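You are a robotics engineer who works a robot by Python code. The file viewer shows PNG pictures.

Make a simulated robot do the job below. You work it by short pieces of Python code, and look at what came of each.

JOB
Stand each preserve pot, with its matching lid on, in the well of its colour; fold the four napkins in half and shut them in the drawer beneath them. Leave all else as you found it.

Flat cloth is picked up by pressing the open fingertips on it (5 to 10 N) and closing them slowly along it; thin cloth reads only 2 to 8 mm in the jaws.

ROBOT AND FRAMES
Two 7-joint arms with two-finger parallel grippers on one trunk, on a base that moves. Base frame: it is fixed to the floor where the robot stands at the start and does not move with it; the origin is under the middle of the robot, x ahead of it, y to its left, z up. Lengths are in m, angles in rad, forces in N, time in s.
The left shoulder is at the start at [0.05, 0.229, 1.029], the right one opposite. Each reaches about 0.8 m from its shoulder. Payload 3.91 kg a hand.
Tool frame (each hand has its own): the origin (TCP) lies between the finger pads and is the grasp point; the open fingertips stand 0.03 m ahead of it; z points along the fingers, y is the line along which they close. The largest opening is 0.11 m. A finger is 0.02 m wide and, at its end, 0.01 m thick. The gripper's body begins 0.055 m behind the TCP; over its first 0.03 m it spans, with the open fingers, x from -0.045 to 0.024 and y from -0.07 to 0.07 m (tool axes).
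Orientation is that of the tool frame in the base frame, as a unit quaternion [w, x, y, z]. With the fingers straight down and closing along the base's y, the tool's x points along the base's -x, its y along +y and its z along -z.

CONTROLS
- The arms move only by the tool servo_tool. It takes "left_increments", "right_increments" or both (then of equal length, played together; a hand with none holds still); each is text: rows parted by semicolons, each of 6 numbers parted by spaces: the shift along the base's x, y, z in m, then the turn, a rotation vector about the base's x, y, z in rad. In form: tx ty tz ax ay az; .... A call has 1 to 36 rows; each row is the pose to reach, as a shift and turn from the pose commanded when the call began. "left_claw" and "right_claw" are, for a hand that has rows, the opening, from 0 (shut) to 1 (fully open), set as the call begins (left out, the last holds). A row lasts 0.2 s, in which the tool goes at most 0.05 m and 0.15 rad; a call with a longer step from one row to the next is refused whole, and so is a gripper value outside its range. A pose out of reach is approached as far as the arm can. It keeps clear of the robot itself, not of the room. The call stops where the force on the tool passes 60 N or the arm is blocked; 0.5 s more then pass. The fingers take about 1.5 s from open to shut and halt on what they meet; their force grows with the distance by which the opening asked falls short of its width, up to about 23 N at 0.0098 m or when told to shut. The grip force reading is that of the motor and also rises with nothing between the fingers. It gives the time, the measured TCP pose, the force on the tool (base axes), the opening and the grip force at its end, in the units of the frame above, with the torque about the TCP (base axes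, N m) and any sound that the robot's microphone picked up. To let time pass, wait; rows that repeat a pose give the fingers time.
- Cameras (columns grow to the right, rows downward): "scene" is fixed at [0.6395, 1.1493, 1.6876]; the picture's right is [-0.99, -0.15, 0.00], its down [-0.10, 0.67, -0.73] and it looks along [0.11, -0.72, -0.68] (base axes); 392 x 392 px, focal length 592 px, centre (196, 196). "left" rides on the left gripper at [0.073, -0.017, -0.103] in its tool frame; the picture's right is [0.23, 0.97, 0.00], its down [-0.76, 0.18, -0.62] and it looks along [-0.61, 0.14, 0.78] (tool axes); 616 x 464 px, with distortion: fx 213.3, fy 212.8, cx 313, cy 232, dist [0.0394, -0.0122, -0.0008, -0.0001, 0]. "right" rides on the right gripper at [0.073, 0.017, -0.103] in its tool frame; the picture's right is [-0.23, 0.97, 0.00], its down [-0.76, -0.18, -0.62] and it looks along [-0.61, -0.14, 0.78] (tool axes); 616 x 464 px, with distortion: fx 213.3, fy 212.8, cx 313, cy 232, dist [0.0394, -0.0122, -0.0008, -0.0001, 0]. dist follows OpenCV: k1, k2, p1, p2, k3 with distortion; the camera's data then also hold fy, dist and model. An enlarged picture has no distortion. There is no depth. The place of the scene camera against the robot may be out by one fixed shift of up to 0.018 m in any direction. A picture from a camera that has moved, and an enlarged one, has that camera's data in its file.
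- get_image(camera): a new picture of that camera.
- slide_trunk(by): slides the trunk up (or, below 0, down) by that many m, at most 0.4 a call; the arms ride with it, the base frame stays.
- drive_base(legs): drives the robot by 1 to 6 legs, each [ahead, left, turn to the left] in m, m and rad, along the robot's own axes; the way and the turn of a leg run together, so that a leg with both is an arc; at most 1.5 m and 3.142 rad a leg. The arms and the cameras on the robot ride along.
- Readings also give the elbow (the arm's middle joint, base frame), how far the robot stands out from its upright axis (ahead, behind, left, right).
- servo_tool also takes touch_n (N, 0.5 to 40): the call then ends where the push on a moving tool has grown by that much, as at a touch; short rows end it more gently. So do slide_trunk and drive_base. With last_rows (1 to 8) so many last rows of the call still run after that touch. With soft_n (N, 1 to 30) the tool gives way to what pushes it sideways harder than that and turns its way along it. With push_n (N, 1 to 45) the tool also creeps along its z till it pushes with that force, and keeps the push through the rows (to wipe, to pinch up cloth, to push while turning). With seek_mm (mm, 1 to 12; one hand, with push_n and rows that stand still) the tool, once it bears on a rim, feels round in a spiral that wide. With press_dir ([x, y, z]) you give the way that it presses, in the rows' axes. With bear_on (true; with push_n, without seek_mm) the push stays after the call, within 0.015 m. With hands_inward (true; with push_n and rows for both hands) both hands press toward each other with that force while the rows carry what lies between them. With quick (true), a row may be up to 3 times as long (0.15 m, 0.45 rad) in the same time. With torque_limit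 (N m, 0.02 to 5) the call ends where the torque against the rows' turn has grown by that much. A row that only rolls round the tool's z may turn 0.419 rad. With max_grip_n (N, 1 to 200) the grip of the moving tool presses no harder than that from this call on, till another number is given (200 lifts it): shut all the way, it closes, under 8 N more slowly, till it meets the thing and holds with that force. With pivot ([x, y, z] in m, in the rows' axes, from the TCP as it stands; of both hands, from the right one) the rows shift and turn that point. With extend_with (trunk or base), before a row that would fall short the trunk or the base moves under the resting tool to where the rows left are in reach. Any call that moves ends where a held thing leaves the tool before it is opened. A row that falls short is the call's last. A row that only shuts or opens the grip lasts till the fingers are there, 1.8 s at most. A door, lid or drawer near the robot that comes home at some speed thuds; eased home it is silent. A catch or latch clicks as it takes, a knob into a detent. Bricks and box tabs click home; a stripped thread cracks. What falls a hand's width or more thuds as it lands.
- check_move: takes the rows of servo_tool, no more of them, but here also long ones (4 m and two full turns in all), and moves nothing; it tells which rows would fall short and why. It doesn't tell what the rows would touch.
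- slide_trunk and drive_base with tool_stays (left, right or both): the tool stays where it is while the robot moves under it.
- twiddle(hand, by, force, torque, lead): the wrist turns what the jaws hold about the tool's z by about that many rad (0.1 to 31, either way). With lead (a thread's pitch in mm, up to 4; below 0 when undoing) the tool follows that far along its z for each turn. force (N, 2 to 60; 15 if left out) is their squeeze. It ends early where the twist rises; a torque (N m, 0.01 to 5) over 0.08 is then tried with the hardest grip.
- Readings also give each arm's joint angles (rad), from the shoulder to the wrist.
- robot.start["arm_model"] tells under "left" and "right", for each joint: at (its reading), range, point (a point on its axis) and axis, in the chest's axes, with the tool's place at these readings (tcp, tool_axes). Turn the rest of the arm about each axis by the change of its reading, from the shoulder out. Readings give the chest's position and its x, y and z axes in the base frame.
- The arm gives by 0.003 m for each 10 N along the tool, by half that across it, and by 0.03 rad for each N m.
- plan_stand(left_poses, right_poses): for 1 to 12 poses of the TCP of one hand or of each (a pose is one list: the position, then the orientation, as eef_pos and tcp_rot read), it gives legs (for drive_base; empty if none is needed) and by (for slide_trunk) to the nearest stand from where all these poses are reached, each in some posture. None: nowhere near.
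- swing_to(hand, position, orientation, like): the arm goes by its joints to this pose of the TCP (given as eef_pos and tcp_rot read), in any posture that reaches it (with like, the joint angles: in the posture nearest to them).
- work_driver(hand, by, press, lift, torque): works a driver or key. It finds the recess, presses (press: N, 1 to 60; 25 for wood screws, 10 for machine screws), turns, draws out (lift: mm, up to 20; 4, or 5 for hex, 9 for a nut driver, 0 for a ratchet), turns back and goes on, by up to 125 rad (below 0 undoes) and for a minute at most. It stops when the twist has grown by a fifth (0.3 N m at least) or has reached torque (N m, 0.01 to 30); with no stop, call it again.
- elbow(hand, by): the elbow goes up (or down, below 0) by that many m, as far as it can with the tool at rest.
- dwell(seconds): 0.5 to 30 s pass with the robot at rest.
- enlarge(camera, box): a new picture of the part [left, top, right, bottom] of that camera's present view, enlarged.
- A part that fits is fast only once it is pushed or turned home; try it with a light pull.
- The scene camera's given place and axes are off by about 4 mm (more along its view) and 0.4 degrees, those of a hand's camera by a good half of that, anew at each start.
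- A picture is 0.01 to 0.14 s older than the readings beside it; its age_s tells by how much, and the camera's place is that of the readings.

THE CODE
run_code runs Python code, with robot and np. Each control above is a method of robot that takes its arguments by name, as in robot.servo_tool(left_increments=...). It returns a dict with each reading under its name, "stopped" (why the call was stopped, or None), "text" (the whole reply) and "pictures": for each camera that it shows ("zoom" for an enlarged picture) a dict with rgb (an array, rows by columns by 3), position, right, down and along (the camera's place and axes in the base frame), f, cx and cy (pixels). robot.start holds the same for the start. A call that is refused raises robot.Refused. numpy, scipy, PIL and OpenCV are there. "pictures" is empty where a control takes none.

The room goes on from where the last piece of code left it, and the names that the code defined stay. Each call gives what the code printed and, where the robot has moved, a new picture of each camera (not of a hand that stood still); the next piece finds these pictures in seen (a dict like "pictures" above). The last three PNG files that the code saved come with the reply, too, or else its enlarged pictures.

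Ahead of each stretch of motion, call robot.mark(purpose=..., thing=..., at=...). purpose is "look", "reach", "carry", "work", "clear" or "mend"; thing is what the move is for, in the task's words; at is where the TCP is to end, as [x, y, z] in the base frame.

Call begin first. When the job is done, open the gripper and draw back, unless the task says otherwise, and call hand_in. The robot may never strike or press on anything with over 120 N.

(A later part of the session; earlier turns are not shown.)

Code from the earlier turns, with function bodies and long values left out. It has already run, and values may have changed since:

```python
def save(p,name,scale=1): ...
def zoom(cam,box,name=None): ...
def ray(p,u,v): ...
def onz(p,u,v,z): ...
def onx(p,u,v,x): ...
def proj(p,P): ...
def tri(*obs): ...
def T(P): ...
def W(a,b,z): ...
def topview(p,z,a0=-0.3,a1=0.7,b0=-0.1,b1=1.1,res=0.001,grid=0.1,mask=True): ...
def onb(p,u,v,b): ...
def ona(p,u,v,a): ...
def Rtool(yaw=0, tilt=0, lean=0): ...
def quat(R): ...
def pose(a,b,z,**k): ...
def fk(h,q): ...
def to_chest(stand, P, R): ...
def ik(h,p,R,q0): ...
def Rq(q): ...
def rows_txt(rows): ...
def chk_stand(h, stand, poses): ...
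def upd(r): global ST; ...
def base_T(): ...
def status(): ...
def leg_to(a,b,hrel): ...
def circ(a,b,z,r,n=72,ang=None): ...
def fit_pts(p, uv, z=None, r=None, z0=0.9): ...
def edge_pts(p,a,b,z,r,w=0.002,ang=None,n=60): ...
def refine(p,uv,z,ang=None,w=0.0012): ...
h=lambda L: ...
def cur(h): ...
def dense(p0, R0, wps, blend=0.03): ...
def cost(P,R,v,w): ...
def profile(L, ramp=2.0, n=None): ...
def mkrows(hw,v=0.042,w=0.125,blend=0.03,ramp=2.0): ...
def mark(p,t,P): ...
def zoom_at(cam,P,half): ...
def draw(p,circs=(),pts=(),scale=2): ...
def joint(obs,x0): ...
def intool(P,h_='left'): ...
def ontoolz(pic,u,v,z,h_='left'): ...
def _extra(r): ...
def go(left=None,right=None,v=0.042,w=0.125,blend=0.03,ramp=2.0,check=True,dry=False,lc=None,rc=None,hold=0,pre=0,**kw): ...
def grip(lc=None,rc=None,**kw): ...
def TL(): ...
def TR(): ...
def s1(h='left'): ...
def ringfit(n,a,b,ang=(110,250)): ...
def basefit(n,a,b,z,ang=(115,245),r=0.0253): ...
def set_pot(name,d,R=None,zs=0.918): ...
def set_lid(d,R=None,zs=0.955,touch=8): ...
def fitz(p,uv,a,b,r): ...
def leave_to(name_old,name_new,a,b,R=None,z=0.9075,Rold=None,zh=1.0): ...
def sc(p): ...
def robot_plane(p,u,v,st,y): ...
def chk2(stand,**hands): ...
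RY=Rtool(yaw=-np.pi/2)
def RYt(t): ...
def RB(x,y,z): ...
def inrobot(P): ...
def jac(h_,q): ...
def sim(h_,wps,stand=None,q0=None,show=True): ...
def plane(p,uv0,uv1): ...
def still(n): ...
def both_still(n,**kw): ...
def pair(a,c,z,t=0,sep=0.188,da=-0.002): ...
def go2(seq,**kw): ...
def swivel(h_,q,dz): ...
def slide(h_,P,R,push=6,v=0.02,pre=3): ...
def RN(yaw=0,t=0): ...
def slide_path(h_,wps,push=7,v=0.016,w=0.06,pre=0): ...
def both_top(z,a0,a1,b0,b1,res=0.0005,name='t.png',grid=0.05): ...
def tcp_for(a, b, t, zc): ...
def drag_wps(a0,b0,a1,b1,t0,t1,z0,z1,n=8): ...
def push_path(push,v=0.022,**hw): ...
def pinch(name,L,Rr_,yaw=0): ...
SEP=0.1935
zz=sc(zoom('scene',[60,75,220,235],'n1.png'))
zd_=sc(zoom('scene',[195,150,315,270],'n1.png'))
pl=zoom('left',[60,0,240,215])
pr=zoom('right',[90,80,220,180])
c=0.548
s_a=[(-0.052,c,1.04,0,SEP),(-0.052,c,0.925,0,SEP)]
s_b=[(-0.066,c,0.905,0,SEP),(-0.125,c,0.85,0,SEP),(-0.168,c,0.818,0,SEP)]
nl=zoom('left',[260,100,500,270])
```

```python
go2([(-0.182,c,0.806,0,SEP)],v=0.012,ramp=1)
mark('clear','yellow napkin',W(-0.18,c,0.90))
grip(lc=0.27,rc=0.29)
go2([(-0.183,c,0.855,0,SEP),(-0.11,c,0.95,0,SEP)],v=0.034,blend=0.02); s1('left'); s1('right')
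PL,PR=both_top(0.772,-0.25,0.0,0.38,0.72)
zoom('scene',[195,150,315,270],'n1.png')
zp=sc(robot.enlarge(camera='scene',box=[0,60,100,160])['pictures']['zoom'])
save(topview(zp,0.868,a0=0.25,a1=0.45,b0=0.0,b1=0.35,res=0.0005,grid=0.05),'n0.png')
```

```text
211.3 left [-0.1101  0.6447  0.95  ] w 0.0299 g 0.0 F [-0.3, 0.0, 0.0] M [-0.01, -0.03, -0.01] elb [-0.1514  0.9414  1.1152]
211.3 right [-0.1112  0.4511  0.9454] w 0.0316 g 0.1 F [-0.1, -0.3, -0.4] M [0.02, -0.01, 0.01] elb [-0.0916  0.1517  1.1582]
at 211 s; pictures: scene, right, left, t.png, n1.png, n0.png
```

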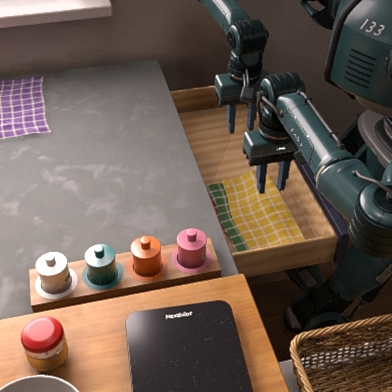

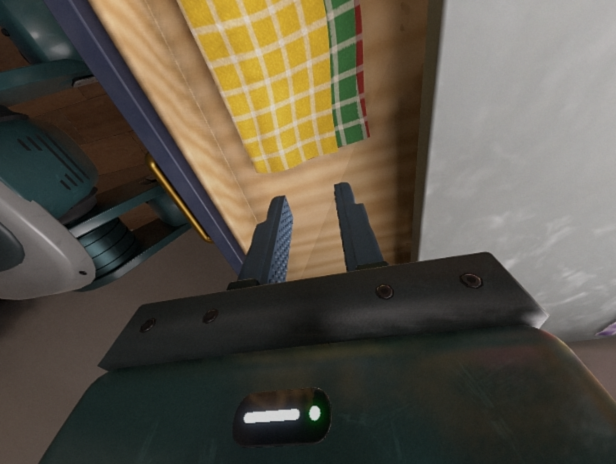

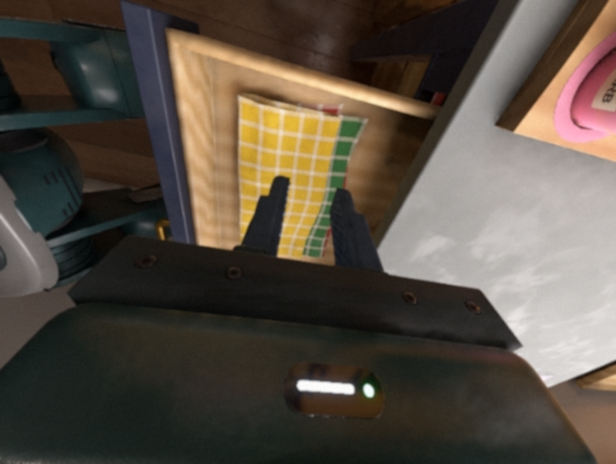

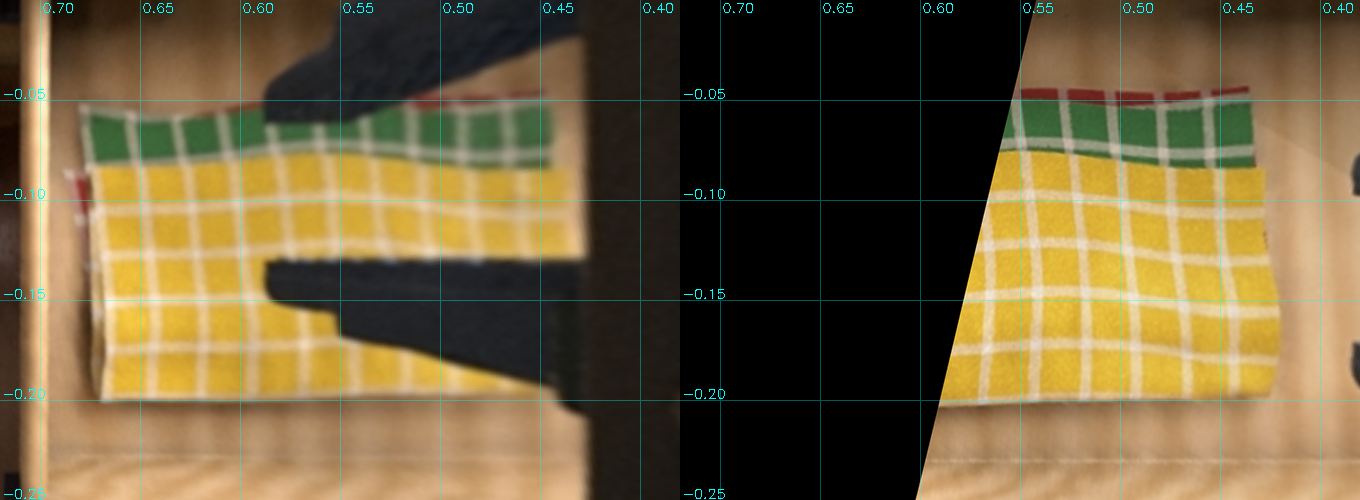

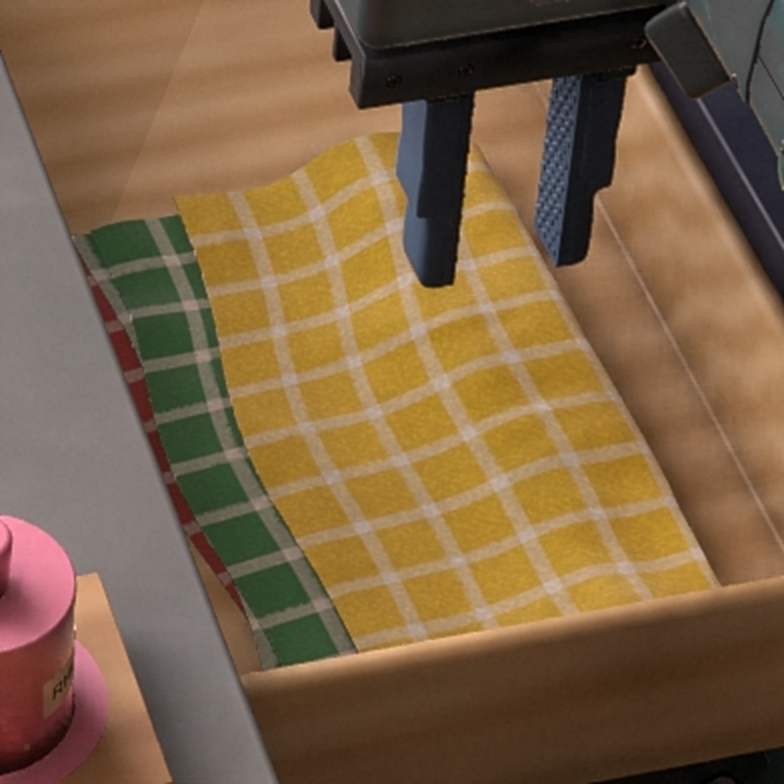

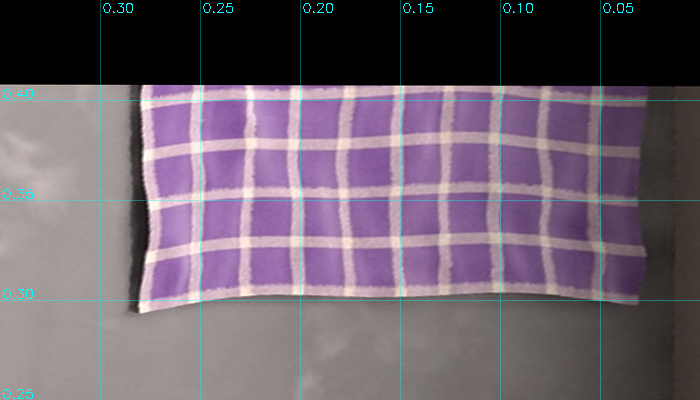

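```python
t=0.66
Rw=[(W(0.10,0.42,0.955),RYt(0.2)),(tcp_for(0.305,0.27,t,0.895),RYt(t)),(tcp_for(0.326,0.249,t,0.8595),RYt(t))]
Dw=drag_wps(0.326,0.249,0.052,0.535,t,0.15,0.8543,0.856)
q=sim('right',Rw); sim('right',Dw[1::2],q0=q)
go(right=Rw+Dw,dry=True)
mark('reach','purple napkin',Rw[-1][0])
go(right=Rw,rc=0.0,blend=0.035); s1('right')
r=upd(robot.servo_tool(right_increments=still(4),push_n=6,press_dir=[0,0,-1])); _extra(r); s1('right')
nr=zoom('right',[200,90,430,260]); save(nr,'n0.png',1.5)
```

```text
[0.1   0.42  0.955] elbow [-0.0882  0.1604  1.1609] min b 0.142 [ 1.64  0.42 -1.67  1.54 -1.69  1.41 -0.44]
[0.2945 0.27   0.9248] elbow [-0.0933  0.1483  1.1209] min b 0.136 [ 1.5   0.46 -1.69  0.95 -1.93  0.85 -0.91]
[0.3155 0.249  0.8893] elbow [-0.0865  0.1742  1.0971] min b 0.149 [ 1.42  0.37 -1.65  0.69 -1.84  0.76 -1.1 ]
[0.2509 0.3205 0.8856] elbow [-0.0904  0.1575  1.1121] min b 0.157 [ 1.48  0.43 -1.73  1.08 -1.94  0.96 -0.76]
[0.1864 0.392  0.8867] elbow [-0.0845  0.1718  1.1204] min b 0.158 [ 1.51  0.38 -1.74  1.28 -1.93  1.14 -0.55]
[0.1219 0.4635 0.8872] elbow [-0.0754  0.2055  1.1223] min b 0.173 [ 1.51  0.26 -1.72  1.39 -1.86  1.28 -0.39]
[0.0574 0.535  0.8872] elbow [-0.0696  0.2543  1.1182] min b 0.207 [ 1.5   0.11 -1.69  1.4  -1.77  1.39 -0.25]
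23 every row is in reach
214.8 right [0.3148 0.2495 0.8886] w 0.0 g 15.9 F [0.0, -0.5, -1.0] M [0.11, -0.13, 0.08] elb [-0.0865  0.1722  1.096 ]
215.7 right [0.3149 0.2484 0.884 ] w 0.0 g 15.8 F [-2.2, -2.0, 6.4] M [0.12, -0.12, 0.09] elb [-0.0868  0.1738  1.0931]
at 216 s; pictures: scene, right, n0.png
```

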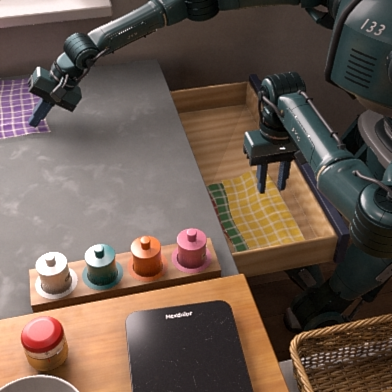

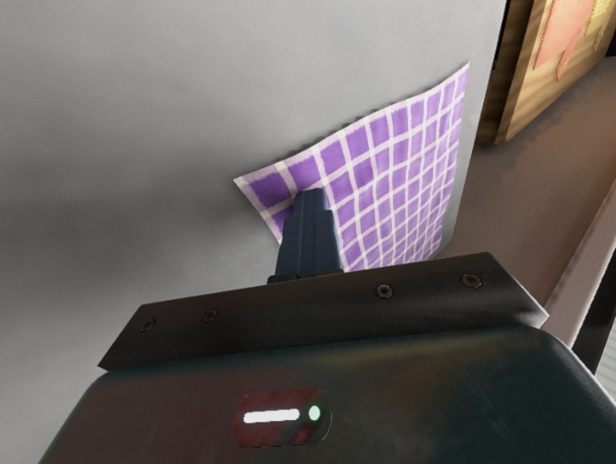

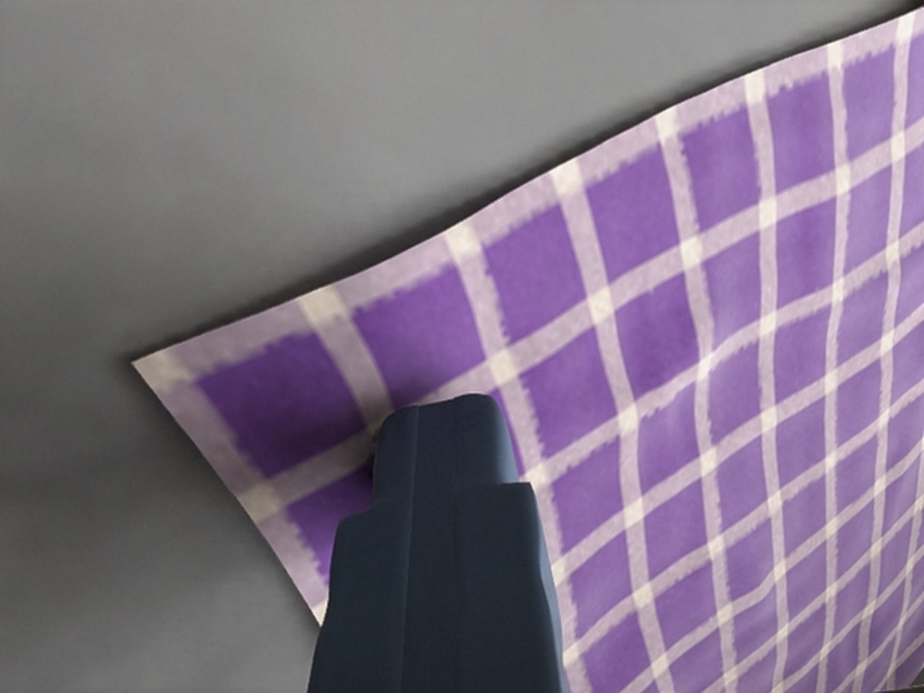

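```python
mark('carry','purple napkin',Dw[-1][0])
push_path(6,right=Dw)
zz=sc(robot.enlarge(camera='scene',box=[20,90,220,260])['pictures']['zoom'])
save(topview(zz,0.868,a0=-0.05,a1=0.40,b0=0.22,b1=0.66,res=0.0006,grid=0.05),'t.png')
```

```text
220.2 right [0.0598 0.5338 0.8879] w 0.0 g 16.3 F [4.2, -1.7, 4.6] M [0.09, -0.07, 0.04] elb [-0.0694  0.2529  1.112 ]
at 220 s; pictures: scene, right, t.png
```

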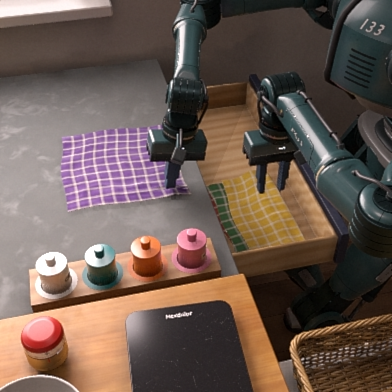

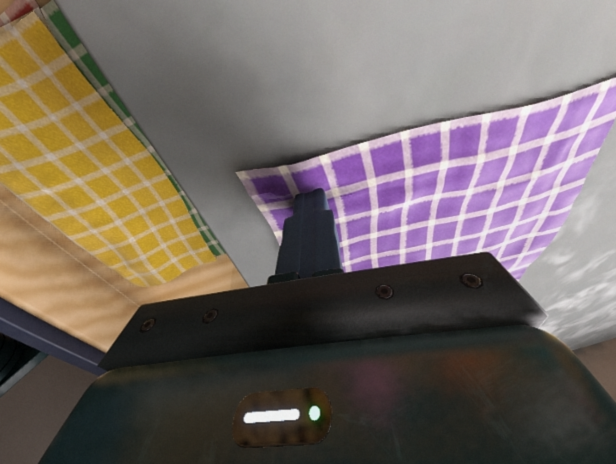

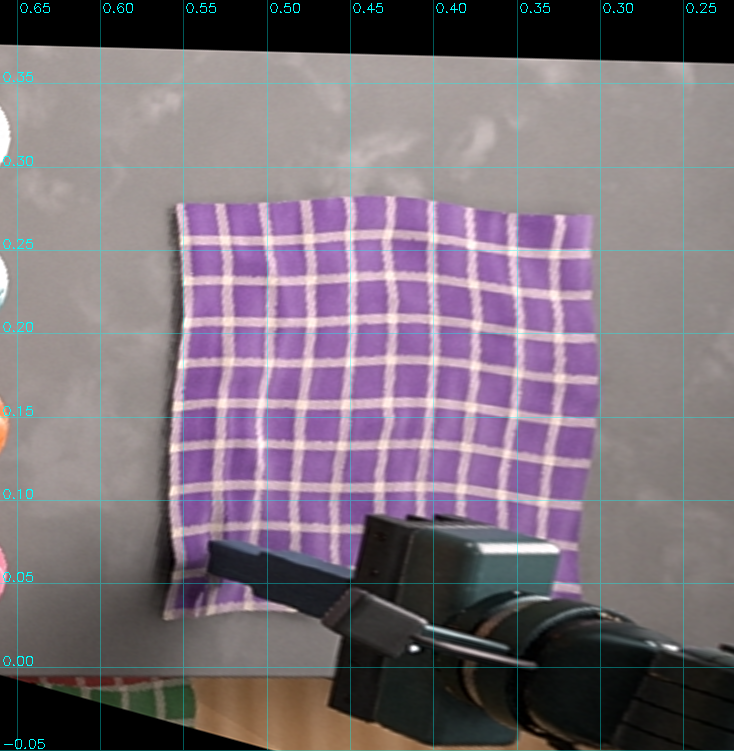

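```python
pr_=TR()
mark('reach','purple napkin',W(0.153,0.43,0.893))
go(right=[(W(pr_[0],pr_[1],0.909),RYt(0.15))],v=0.03,ramp=1)
wr=[(W(0.15,0.42,0.935),RN(-0.03,-0.01)),(W(0.151,0.333,0.929),RN(-0.03,-0.01))]
sim('right',wr)
go(left=[(W(0.09,0.62,0.96),RN(-0.03,0)),(W(0.157,0.529,0.935),RN(-0.03,0))],right=wr,lc=0.46,rc=0.46); s1('left'); s1('right')
DZ=-0.0067
PL,PR=both_top(0.868,-0.01,0.31,0.27,0.59)
```

```text
[0.15  0.42  0.935] elbow [-0.0723  0.2197  1.1326] min b 0.218 [ 1.54  0.22 -1.57  1.02 -1.59  1.55 -0.75]
[0.151 0.333 0.929] elbow [-0.0897  0.1557  1.1304] min b 0.156 [ 1.53  0.43 -1.57  1.13 -1.59  1.54 -0.84]
223.4 left [0.1576 0.5295 0.9346] w 0.051 g 0.1 F [-0.3, 0.5, 0.2] M [-0.06, -0.05, 0.0] elb [-0.0673  0.7298  1.1199]
223.4 right [0.1512 0.3334 0.9289] w 0.0503 g 0.1 F [0.4, -0.3, -0.1] M [0.02, 0.06, 0.0] elb [-0.0899  0.1564  1.129 ]
at 223 s; pictures: scene, right, left, t.png
```

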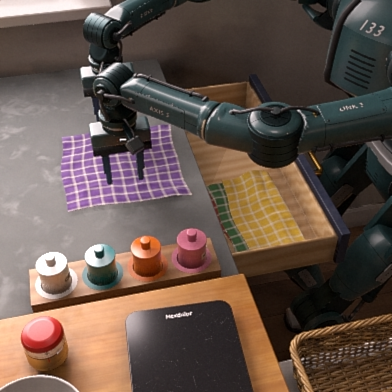

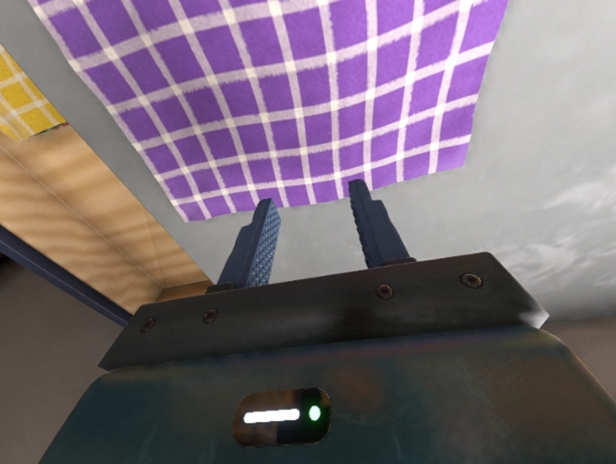

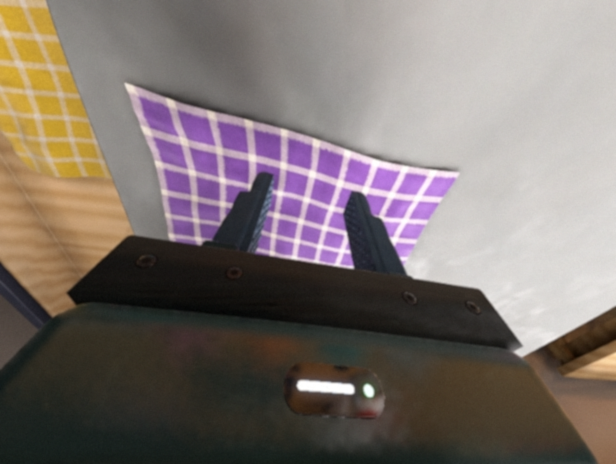

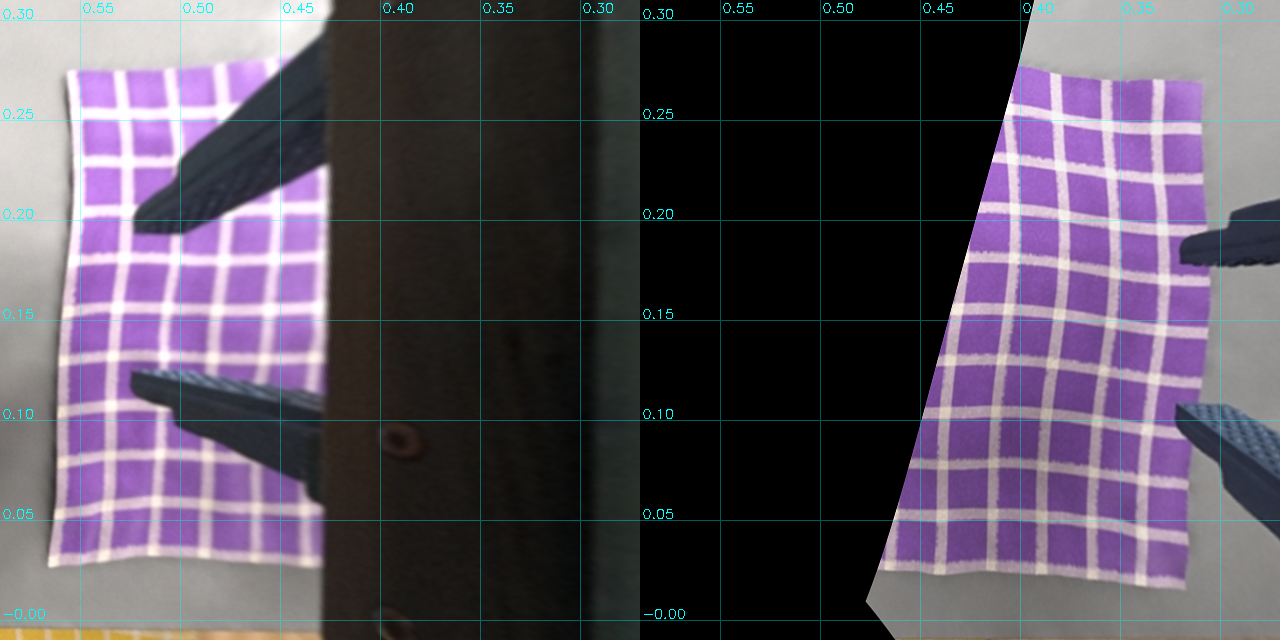

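```python
pinch('purple napkin',(0.156,0.532),(0.147,0.334),yaw=-0.045)
PL,PR=both_top(0.868,-0.01,0.31,0.27,0.59)
```

```text
225.5 left [0.1555 0.5313 0.8929] w 0.051 g 0.0 F [-0.5, 0.8, 9.0] M [-0.03, 0.12, -0.02] elb [-0.0693  0.7307  1.097 ]
225.5 right [0.147  0.3338 0.8861] w 0.0503 g 0.1 F [-0.2, -1.2, 8.3] M [-0.05, 0.06, 0.02] elb [-0.0906  0.1567  1.108 ]
230.9 left [0.1538 0.5302 0.8929] w 0.002 g 8.4 F [-1.9, -1.8, 8.0] M [-0.07, 0.1, 0.0] elb [-0.069   0.7306  1.0961]
230.9 right [0.147  0.3345 0.886 ] w 0.0034 g 7.2 F [0.4, 0.6, 7.4] M [0.04, 0.0, 0.04] elb [-0.0912  0.1561  1.108 ]
at 231 s; pictures: scene, right, left, t.png
```

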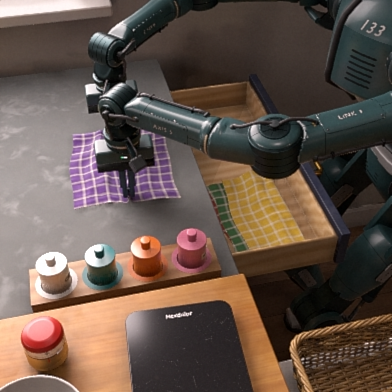

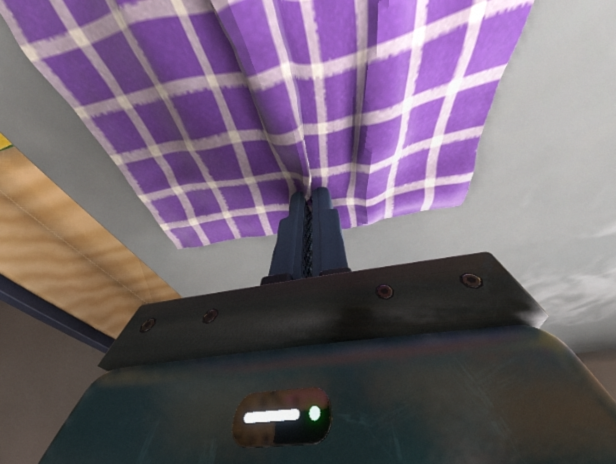

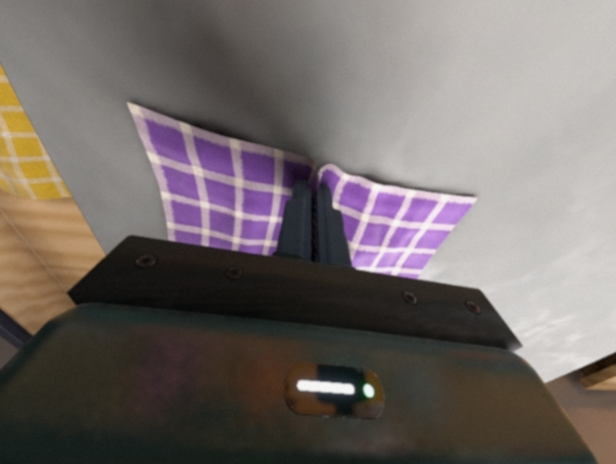

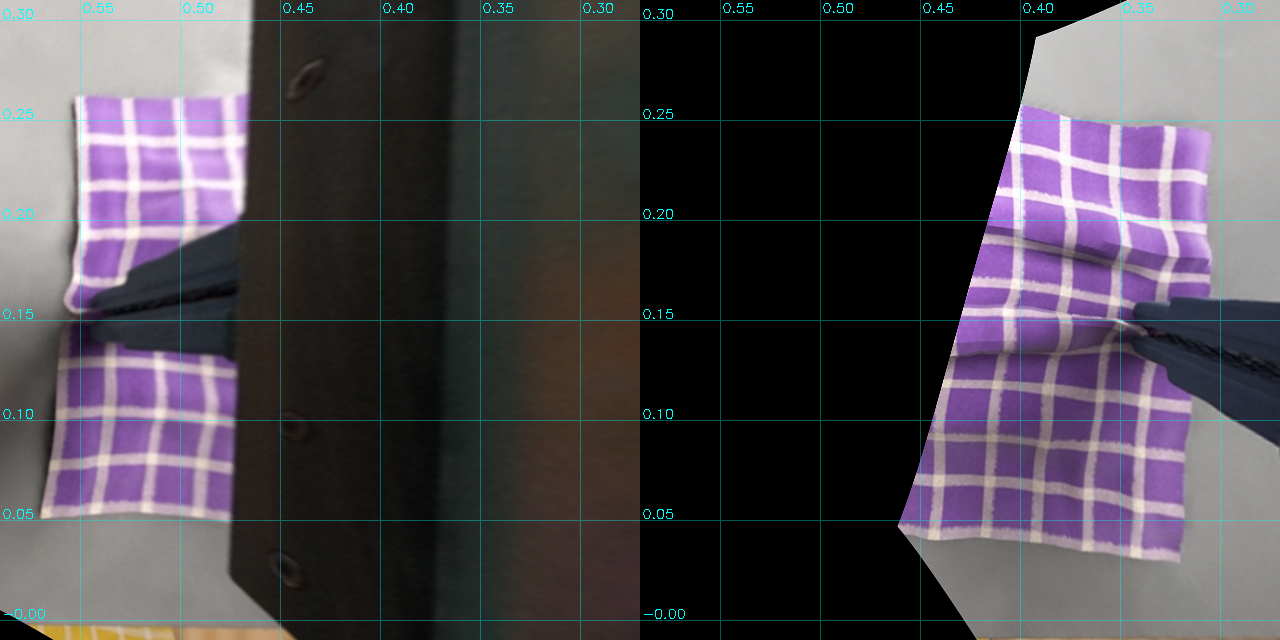

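```python
SEP=0.195; DZ=-0.0055
mark('work','purple napkin',W(0.11,0.47,1.04))
go(left=[(W(0.154,0.530,0.94),RN(-0.045,0)),pair(0.11,0.47,1.04,0,SEP)[0]],right=[(W(0.147,0.3348,0.934),RN(-0.045,0)),pair(0.11,0.47,1.04,0,SEP)[1]],v=0.024,lc=0.0,rc=0.0,max_grip_n=200); s1('left'); s1('right')
zz=sc(zoom('scene',[60,65,220,225],'n1.png'))
nl=zoom('left',[240,90,400,220]); save(nl,'n0.png',1.5)
```

```text
233.2 left [0.1117 0.5689 1.0354] w 0.002 g 6.7 F [0.1, 0.1, 0.2] M [-0.03, 0.0, -0.01] elb [-0.0736  0.7962  1.1591]
233.2 right [0.1081 0.3722 1.0296] w 0.0024 g 4.3 F [0.5, -0.1, 0.2] M [0.0, 0.07, 0.01] elb [-0.0917  0.1541  1.1749]
at 233 s; pictures: scene, right, left, n1.png, n0.png
```

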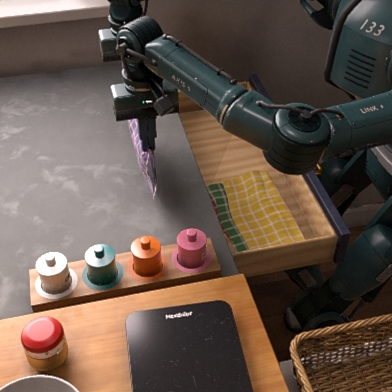

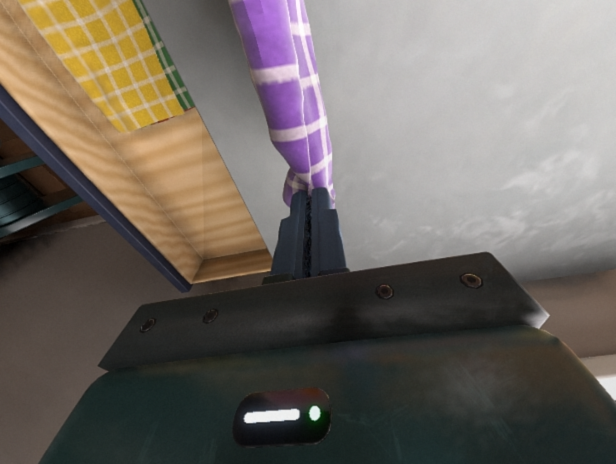

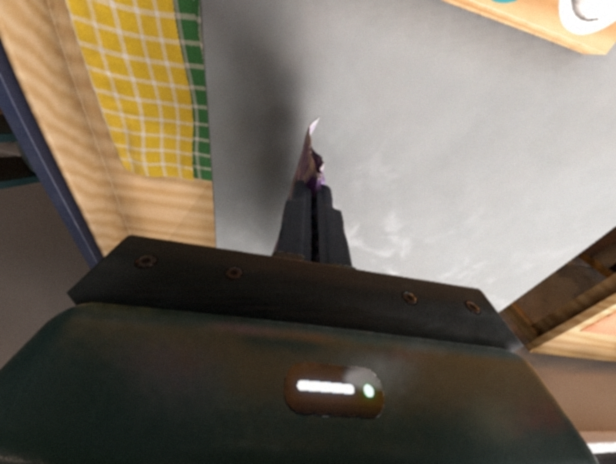

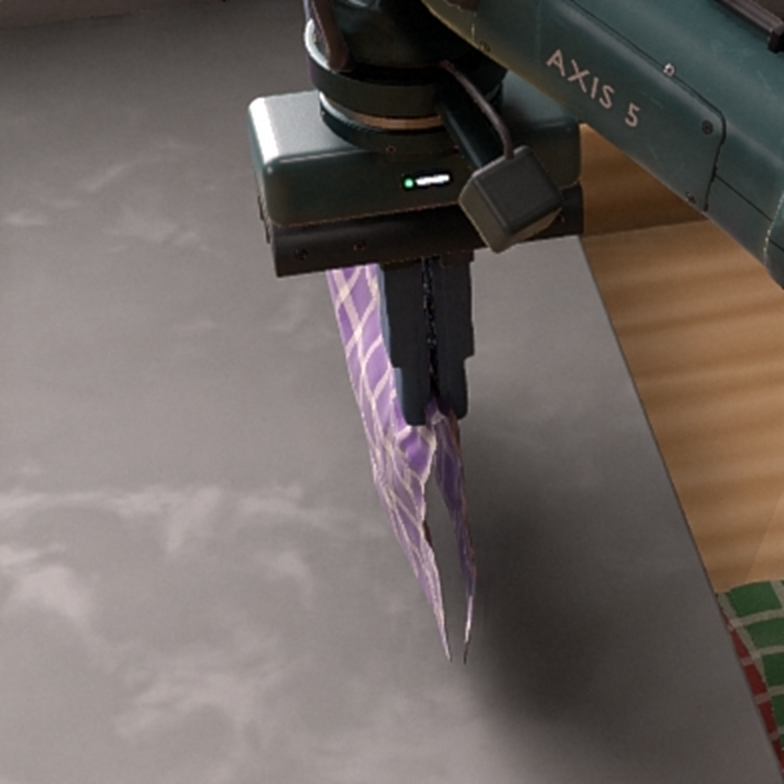

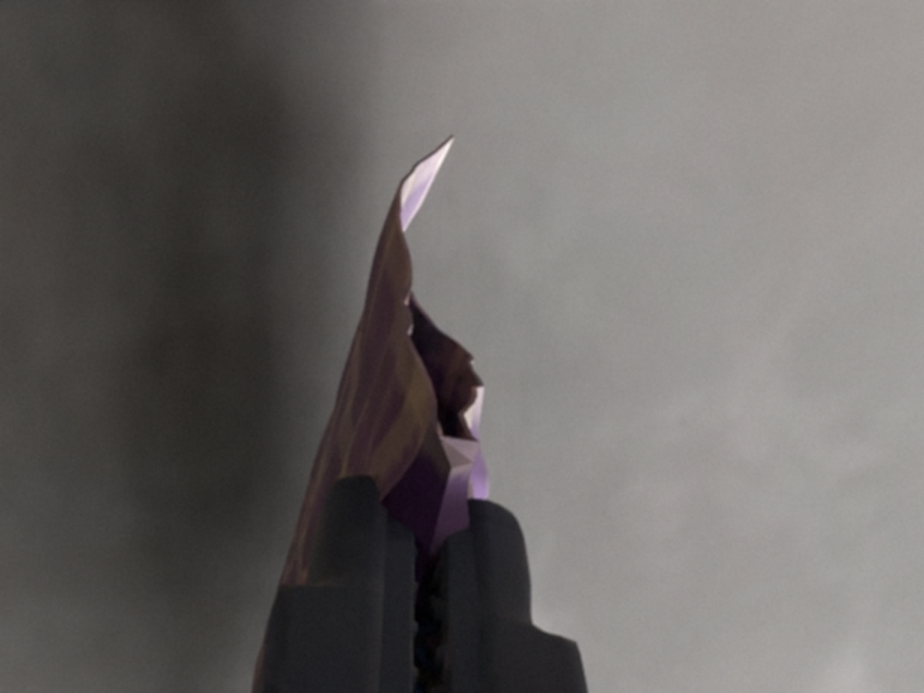

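```python
c=0.548
s_a=[(-0.04,c,1.045,0,SEP),(-0.04,c,0.932,0,SEP)]; s_b=[(-0.060,c,0.908,0,SEP),(-0.122,c,0.858,0,SEP),(-0.160,c,0.830,0,SEP)]
go2(s_a+s_b,dry=True)
mark('carry','purple napkin',W(-0.16,c,0.83))
r=go2(s_a,v=0.030,ramp=2.5,blend=0.025); s1('left'); s1('right')
if not r['stopped']:
    go2(s_b,v=0.017,ramp=1.5,blend=0.01); s1('left'); s1('right')
nl=zoom('left',[260,100,500,270]); save(nl,'n0.png',1.5)
zoom('scene',[180,130,320,270],'n1.png');
```

```text
13 every row is in reach
237.8 left [-0.0405  0.6453  0.9319] w 0.002 g 7.5 F [-0.1, 0.3, 0.1] M [-0.04, -0.02, -0.01] elb [-0.1394  0.9282  1.125 ]
237.8 right [-0.0424  0.4499  0.9265] w 0.0024 g 4.2 F [0.3, -0.3, 0.0] M [0.02, 0.04, 0.01] elb [-0.0912  0.1529  1.1281]
240.4 left [-0.1593  0.6456  0.8296] w 0.002 g 7.8 F [0.0, 0.5, 0.4] M [-0.06, -0.01, -0.01] elb [-0.1636  0.9423  1.0681]
240.4 right [-0.1618  0.4503  0.8247] w 0.0024 g 4.8 F [0.1, -0.7, 0.2] M [0.07, 0.02, 0.02] elb [-0.0973  0.1618  1.0649]
at 240 s; pictures: scene, right, left, n0.png, n1.png
```

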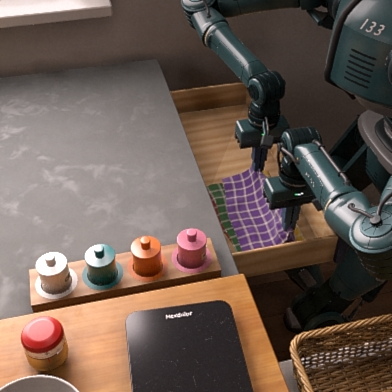

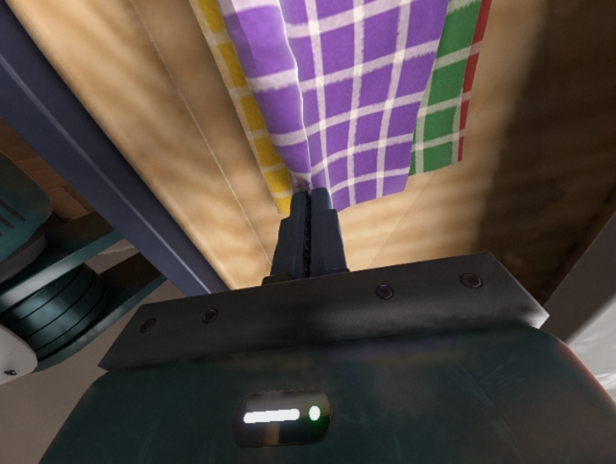

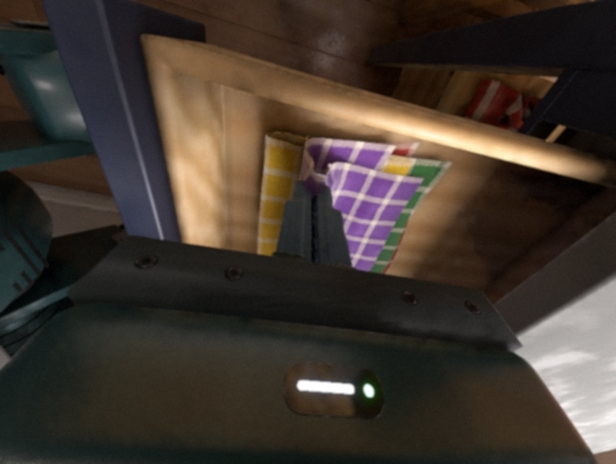

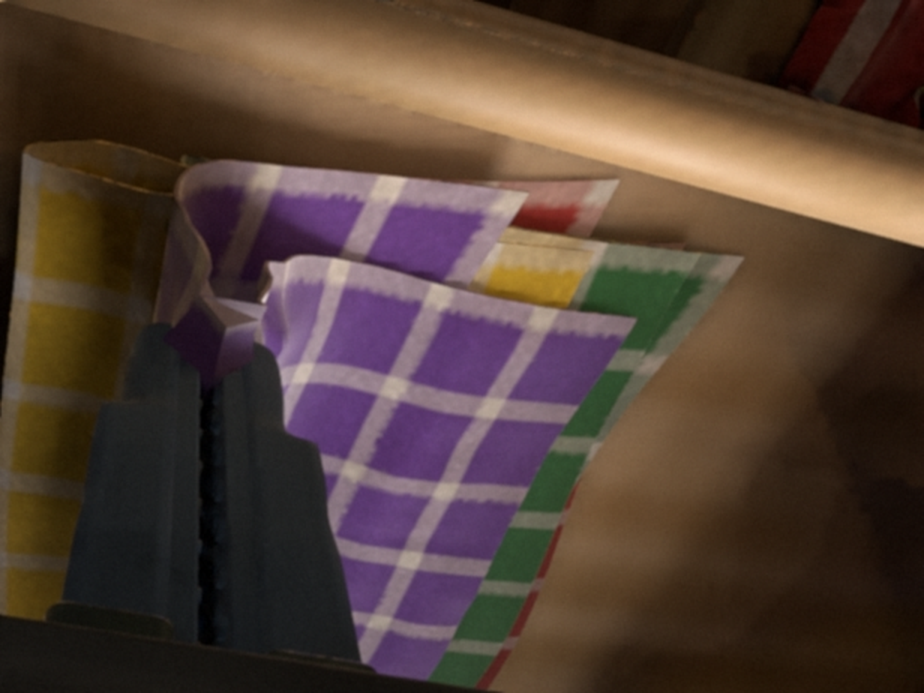

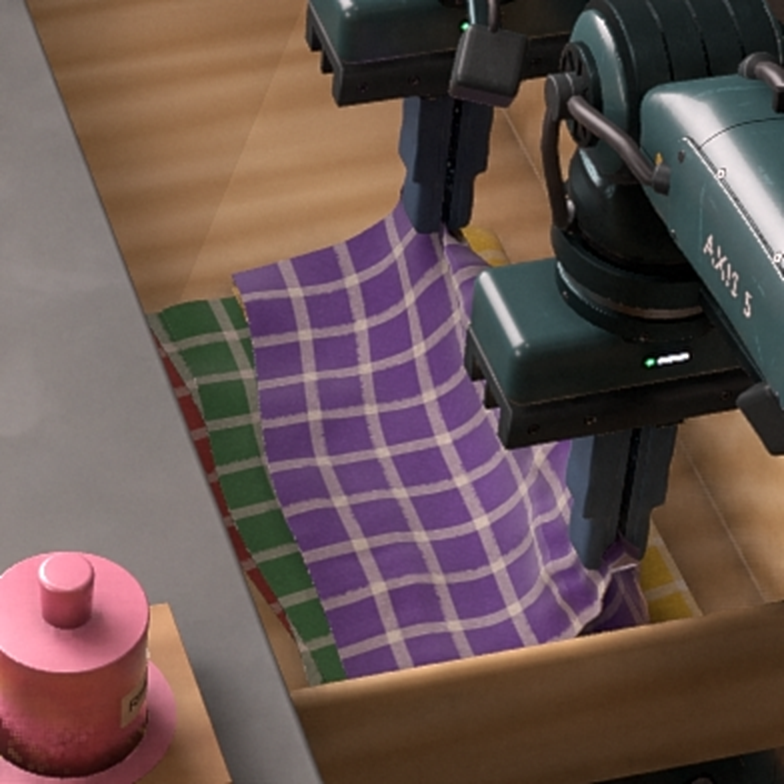

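```python
print('top',T(onz(nl,634/1.5,318/1.5,0.772)),'bottom',T(onz(nl,528/1.5,193/1.5,0.768)))
nr=zoom('right',[290,100,500,260]); save(nr,'n1.png',1.5)
print('right top',T(onz(seen['right'],405,190,0.772+DZ)))
```

```text
top [-0.0741  0.6676  0.772 ] bottom [-0.105   0.6846  0.768 ]
right top [-0.0888  0.4232  0.7665]
at 240 s; pictures: n1.png
```

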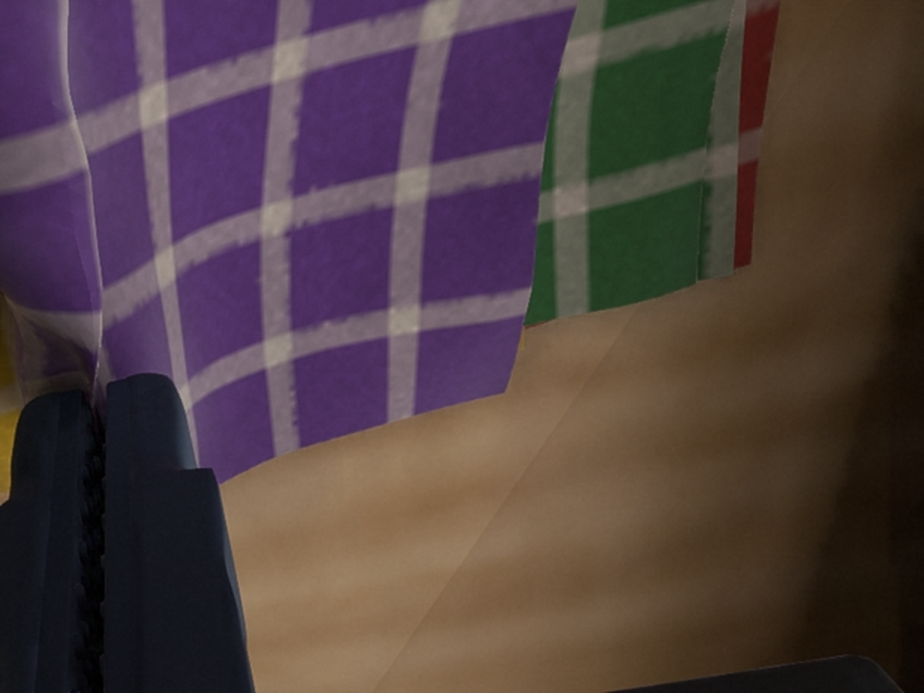

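```python
mark('mend','purple napkin',W(-0.19,0.55,0.818))
Lw=[(W(-0.178,0.647,0.820),RN(0.03,0)),(W(-0.196,0.649,0.817),RN(0.07,0))]
Rw=[(W(-0.172,0.452,0.820),RN(0.03,0)),(W(-0.182,0.455,0.817),RN(0.07,0))]
go(left=Lw,right=Rw,v=0.009,ramp=1,blend=0.005); s1('left'); s1('right')
nl=zoom('left',[260,100,520,280]); save(nl,'n0.png',1.5)
zoom('scene',[190,140,320,270],'n1.png');
```

```text
242.1 left [-0.1961  0.6495  0.8169] w 0.002 g 8.4 F [0.1, 0.3, 0.3] M [-0.03, 0.0, -0.02] elb [-0.1751  0.9471  1.0519]
242.1 right [-0.1818  0.4546  0.8163] w 0.0024 g 4.2 F [0.4, -0.9, -0.2] M [0.11, 0.05, 0.0] elb [-0.0971  0.1702  1.0558]
at 242 s; pictures: scene, right, left, n0.png, n1.png
```

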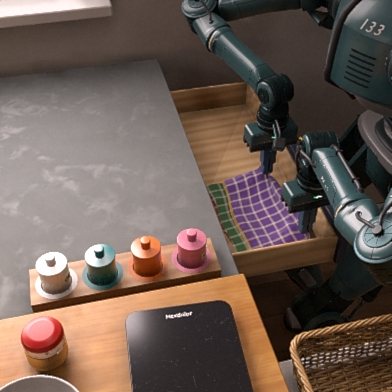

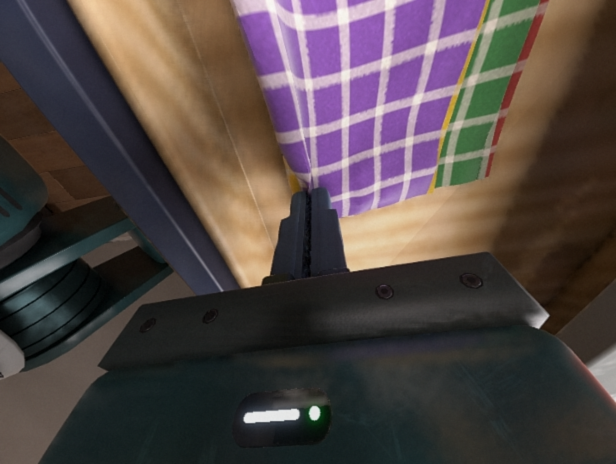

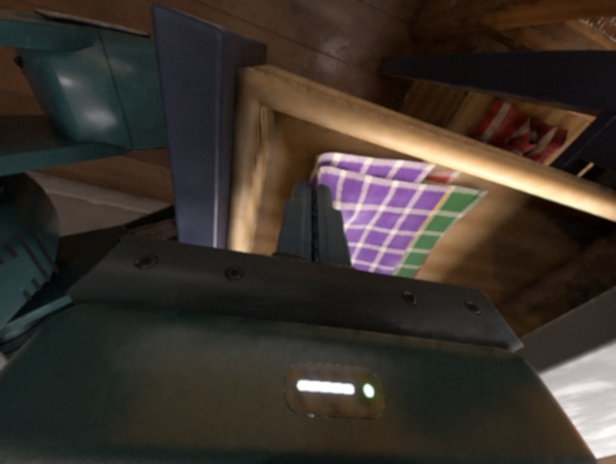

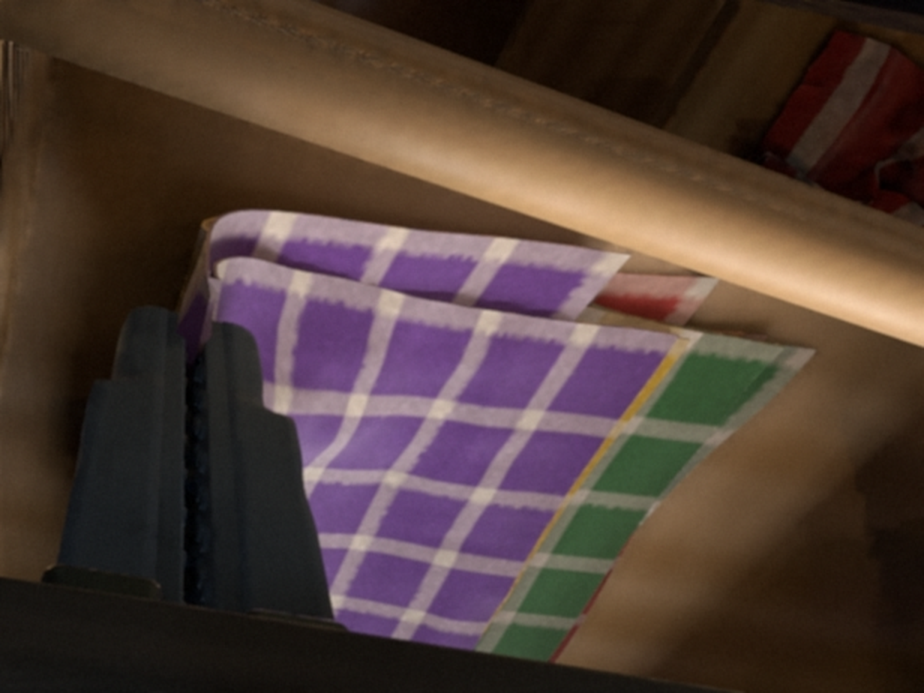

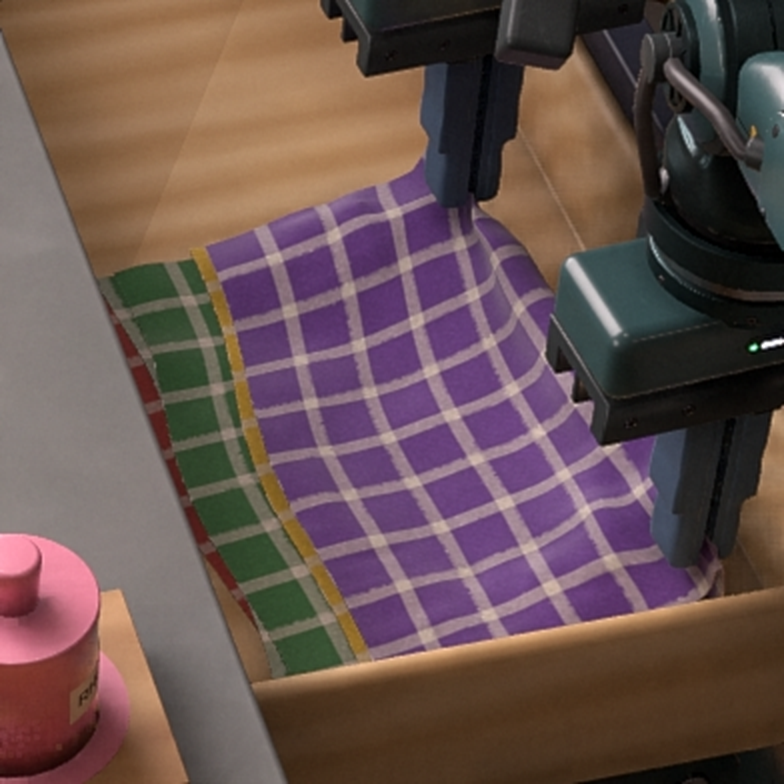

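```python
print('top',T(onz(nl,677/1.5,334/1.5,0.772)),'bottom',T(onz(nl,629/1.5,254/1.5,0.768)))
print('fold of lower layer',T(onz(nl,215/1.5,235/1.5,0.775)))
```

```text
top [-0.098   0.6794  0.772 ] bottom [-0.1158  0.6904  0.768 ]
fold of lower layer [-0.1977  0.6723  0.775 ]
at 242 s; pictures: none, as the robot has not moved
```

```python
go(left=[(W(-0.201,0.650,0.807),RN(0.08,0))],right=[(W(-0.184,0.455,0.810),RN(0.08,0))],v=0.008,ramp=1); s1('left'); s1('right')
nl=zoom('left',[260,100,520,280]); save(nl,'n0.png',1.5)
mark('clear','purple napkin',W(-0.12,0.55,0.95))
grip(lc=0.14,rc=0.22); s1('left'); s1('right')
go(left=[(W(-0.201,0.650,0.865),RN(0.08,0)),(W(-0.12,0.645,0.96),RY)],right=[(W(-0.185,0.455,0.865),RN(0.08,0)),(W(-0.12,0.452,0.955),RY)],v=0.03,blend=0.02); s1('left'); s1('right')
DZ=-0.005
PL,PR=both_top(0.778,-0.25,0.0,0.38,0.72)
zoom('scene',[195,150,325,280],'n1.png');
```

```text
243.1 left [-0.2007  0.6495  0.8071] w 0.002 g 7.3 F [-0.1, 0.2, 0.2] M [-0.02, -0.03, -0.02] elb [-0.1752  0.9439  1.044 ]
243.1 right [-0.1839  0.4558  0.81  ] w 0.0024 g 4.4 F [0.2, -0.6, 0.0] M [0.05, 0.01, 0.01] elb [-0.0974  0.1715  1.0521]
243.9 left [-0.2008  0.6494  0.8071] w 0.015 g 0.0 F [-0.1, 0.1, 0.1] M [-0.01, -0.01, -0.01] elb [-0.1752  0.9439  1.044 ]
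243.9 right [-0.1839  0.4558  0.81  ] w 0.0241 g 0.0 F [0.3, -0.7, 0.0] M [0.06, 0.04, 0.01] elb [-0.0974  0.1715  1.0521]
Traceback (most recent call last):
  File "code105", line 6, in <module>
    go(left=[(W(-0.201,0.650,0.865),RN(0.08,0)),(W(-0.12,0.645,0.96),RY)],right=[(W(-0.185,0.455,0.865),RN(0.08,0)),(W(-0.12,0.452,0.955),RY)],v=0.03,blend=0.02); s1('left'); s1('right')
    ~~^^^^^^^^^^^^^^^^^^^^^^^^^^^^^^^^^^^^^^^^^^^^^^^^^^^^^^^^^^^^^^^^^^^^^^^^^^^^^^^^^^^^^^^^^^^^^^^^^^^^^^^^^^^^^^^^^^^^^^^^^^^^^^^^^^^^^^^^^^^^^^^^^^^^^^^^^^^
  File "code20", line 13, in go
    if 'short' in c: raise RuntimeError(c)
                     ^^^^^^^^^^^^^^^^^^^^^
RuntimeError: left hand would fall short: row 3, 4 (row 3: joint 4 at its end (1 is at the shoulder); short by 0.024 m and 0.0 rad; another posture of the arm reaches the last pose; with extend_with the robot looks for a place from which the rows are in reach)
at 244 s; pictures: scene, right, left, n0.png
```

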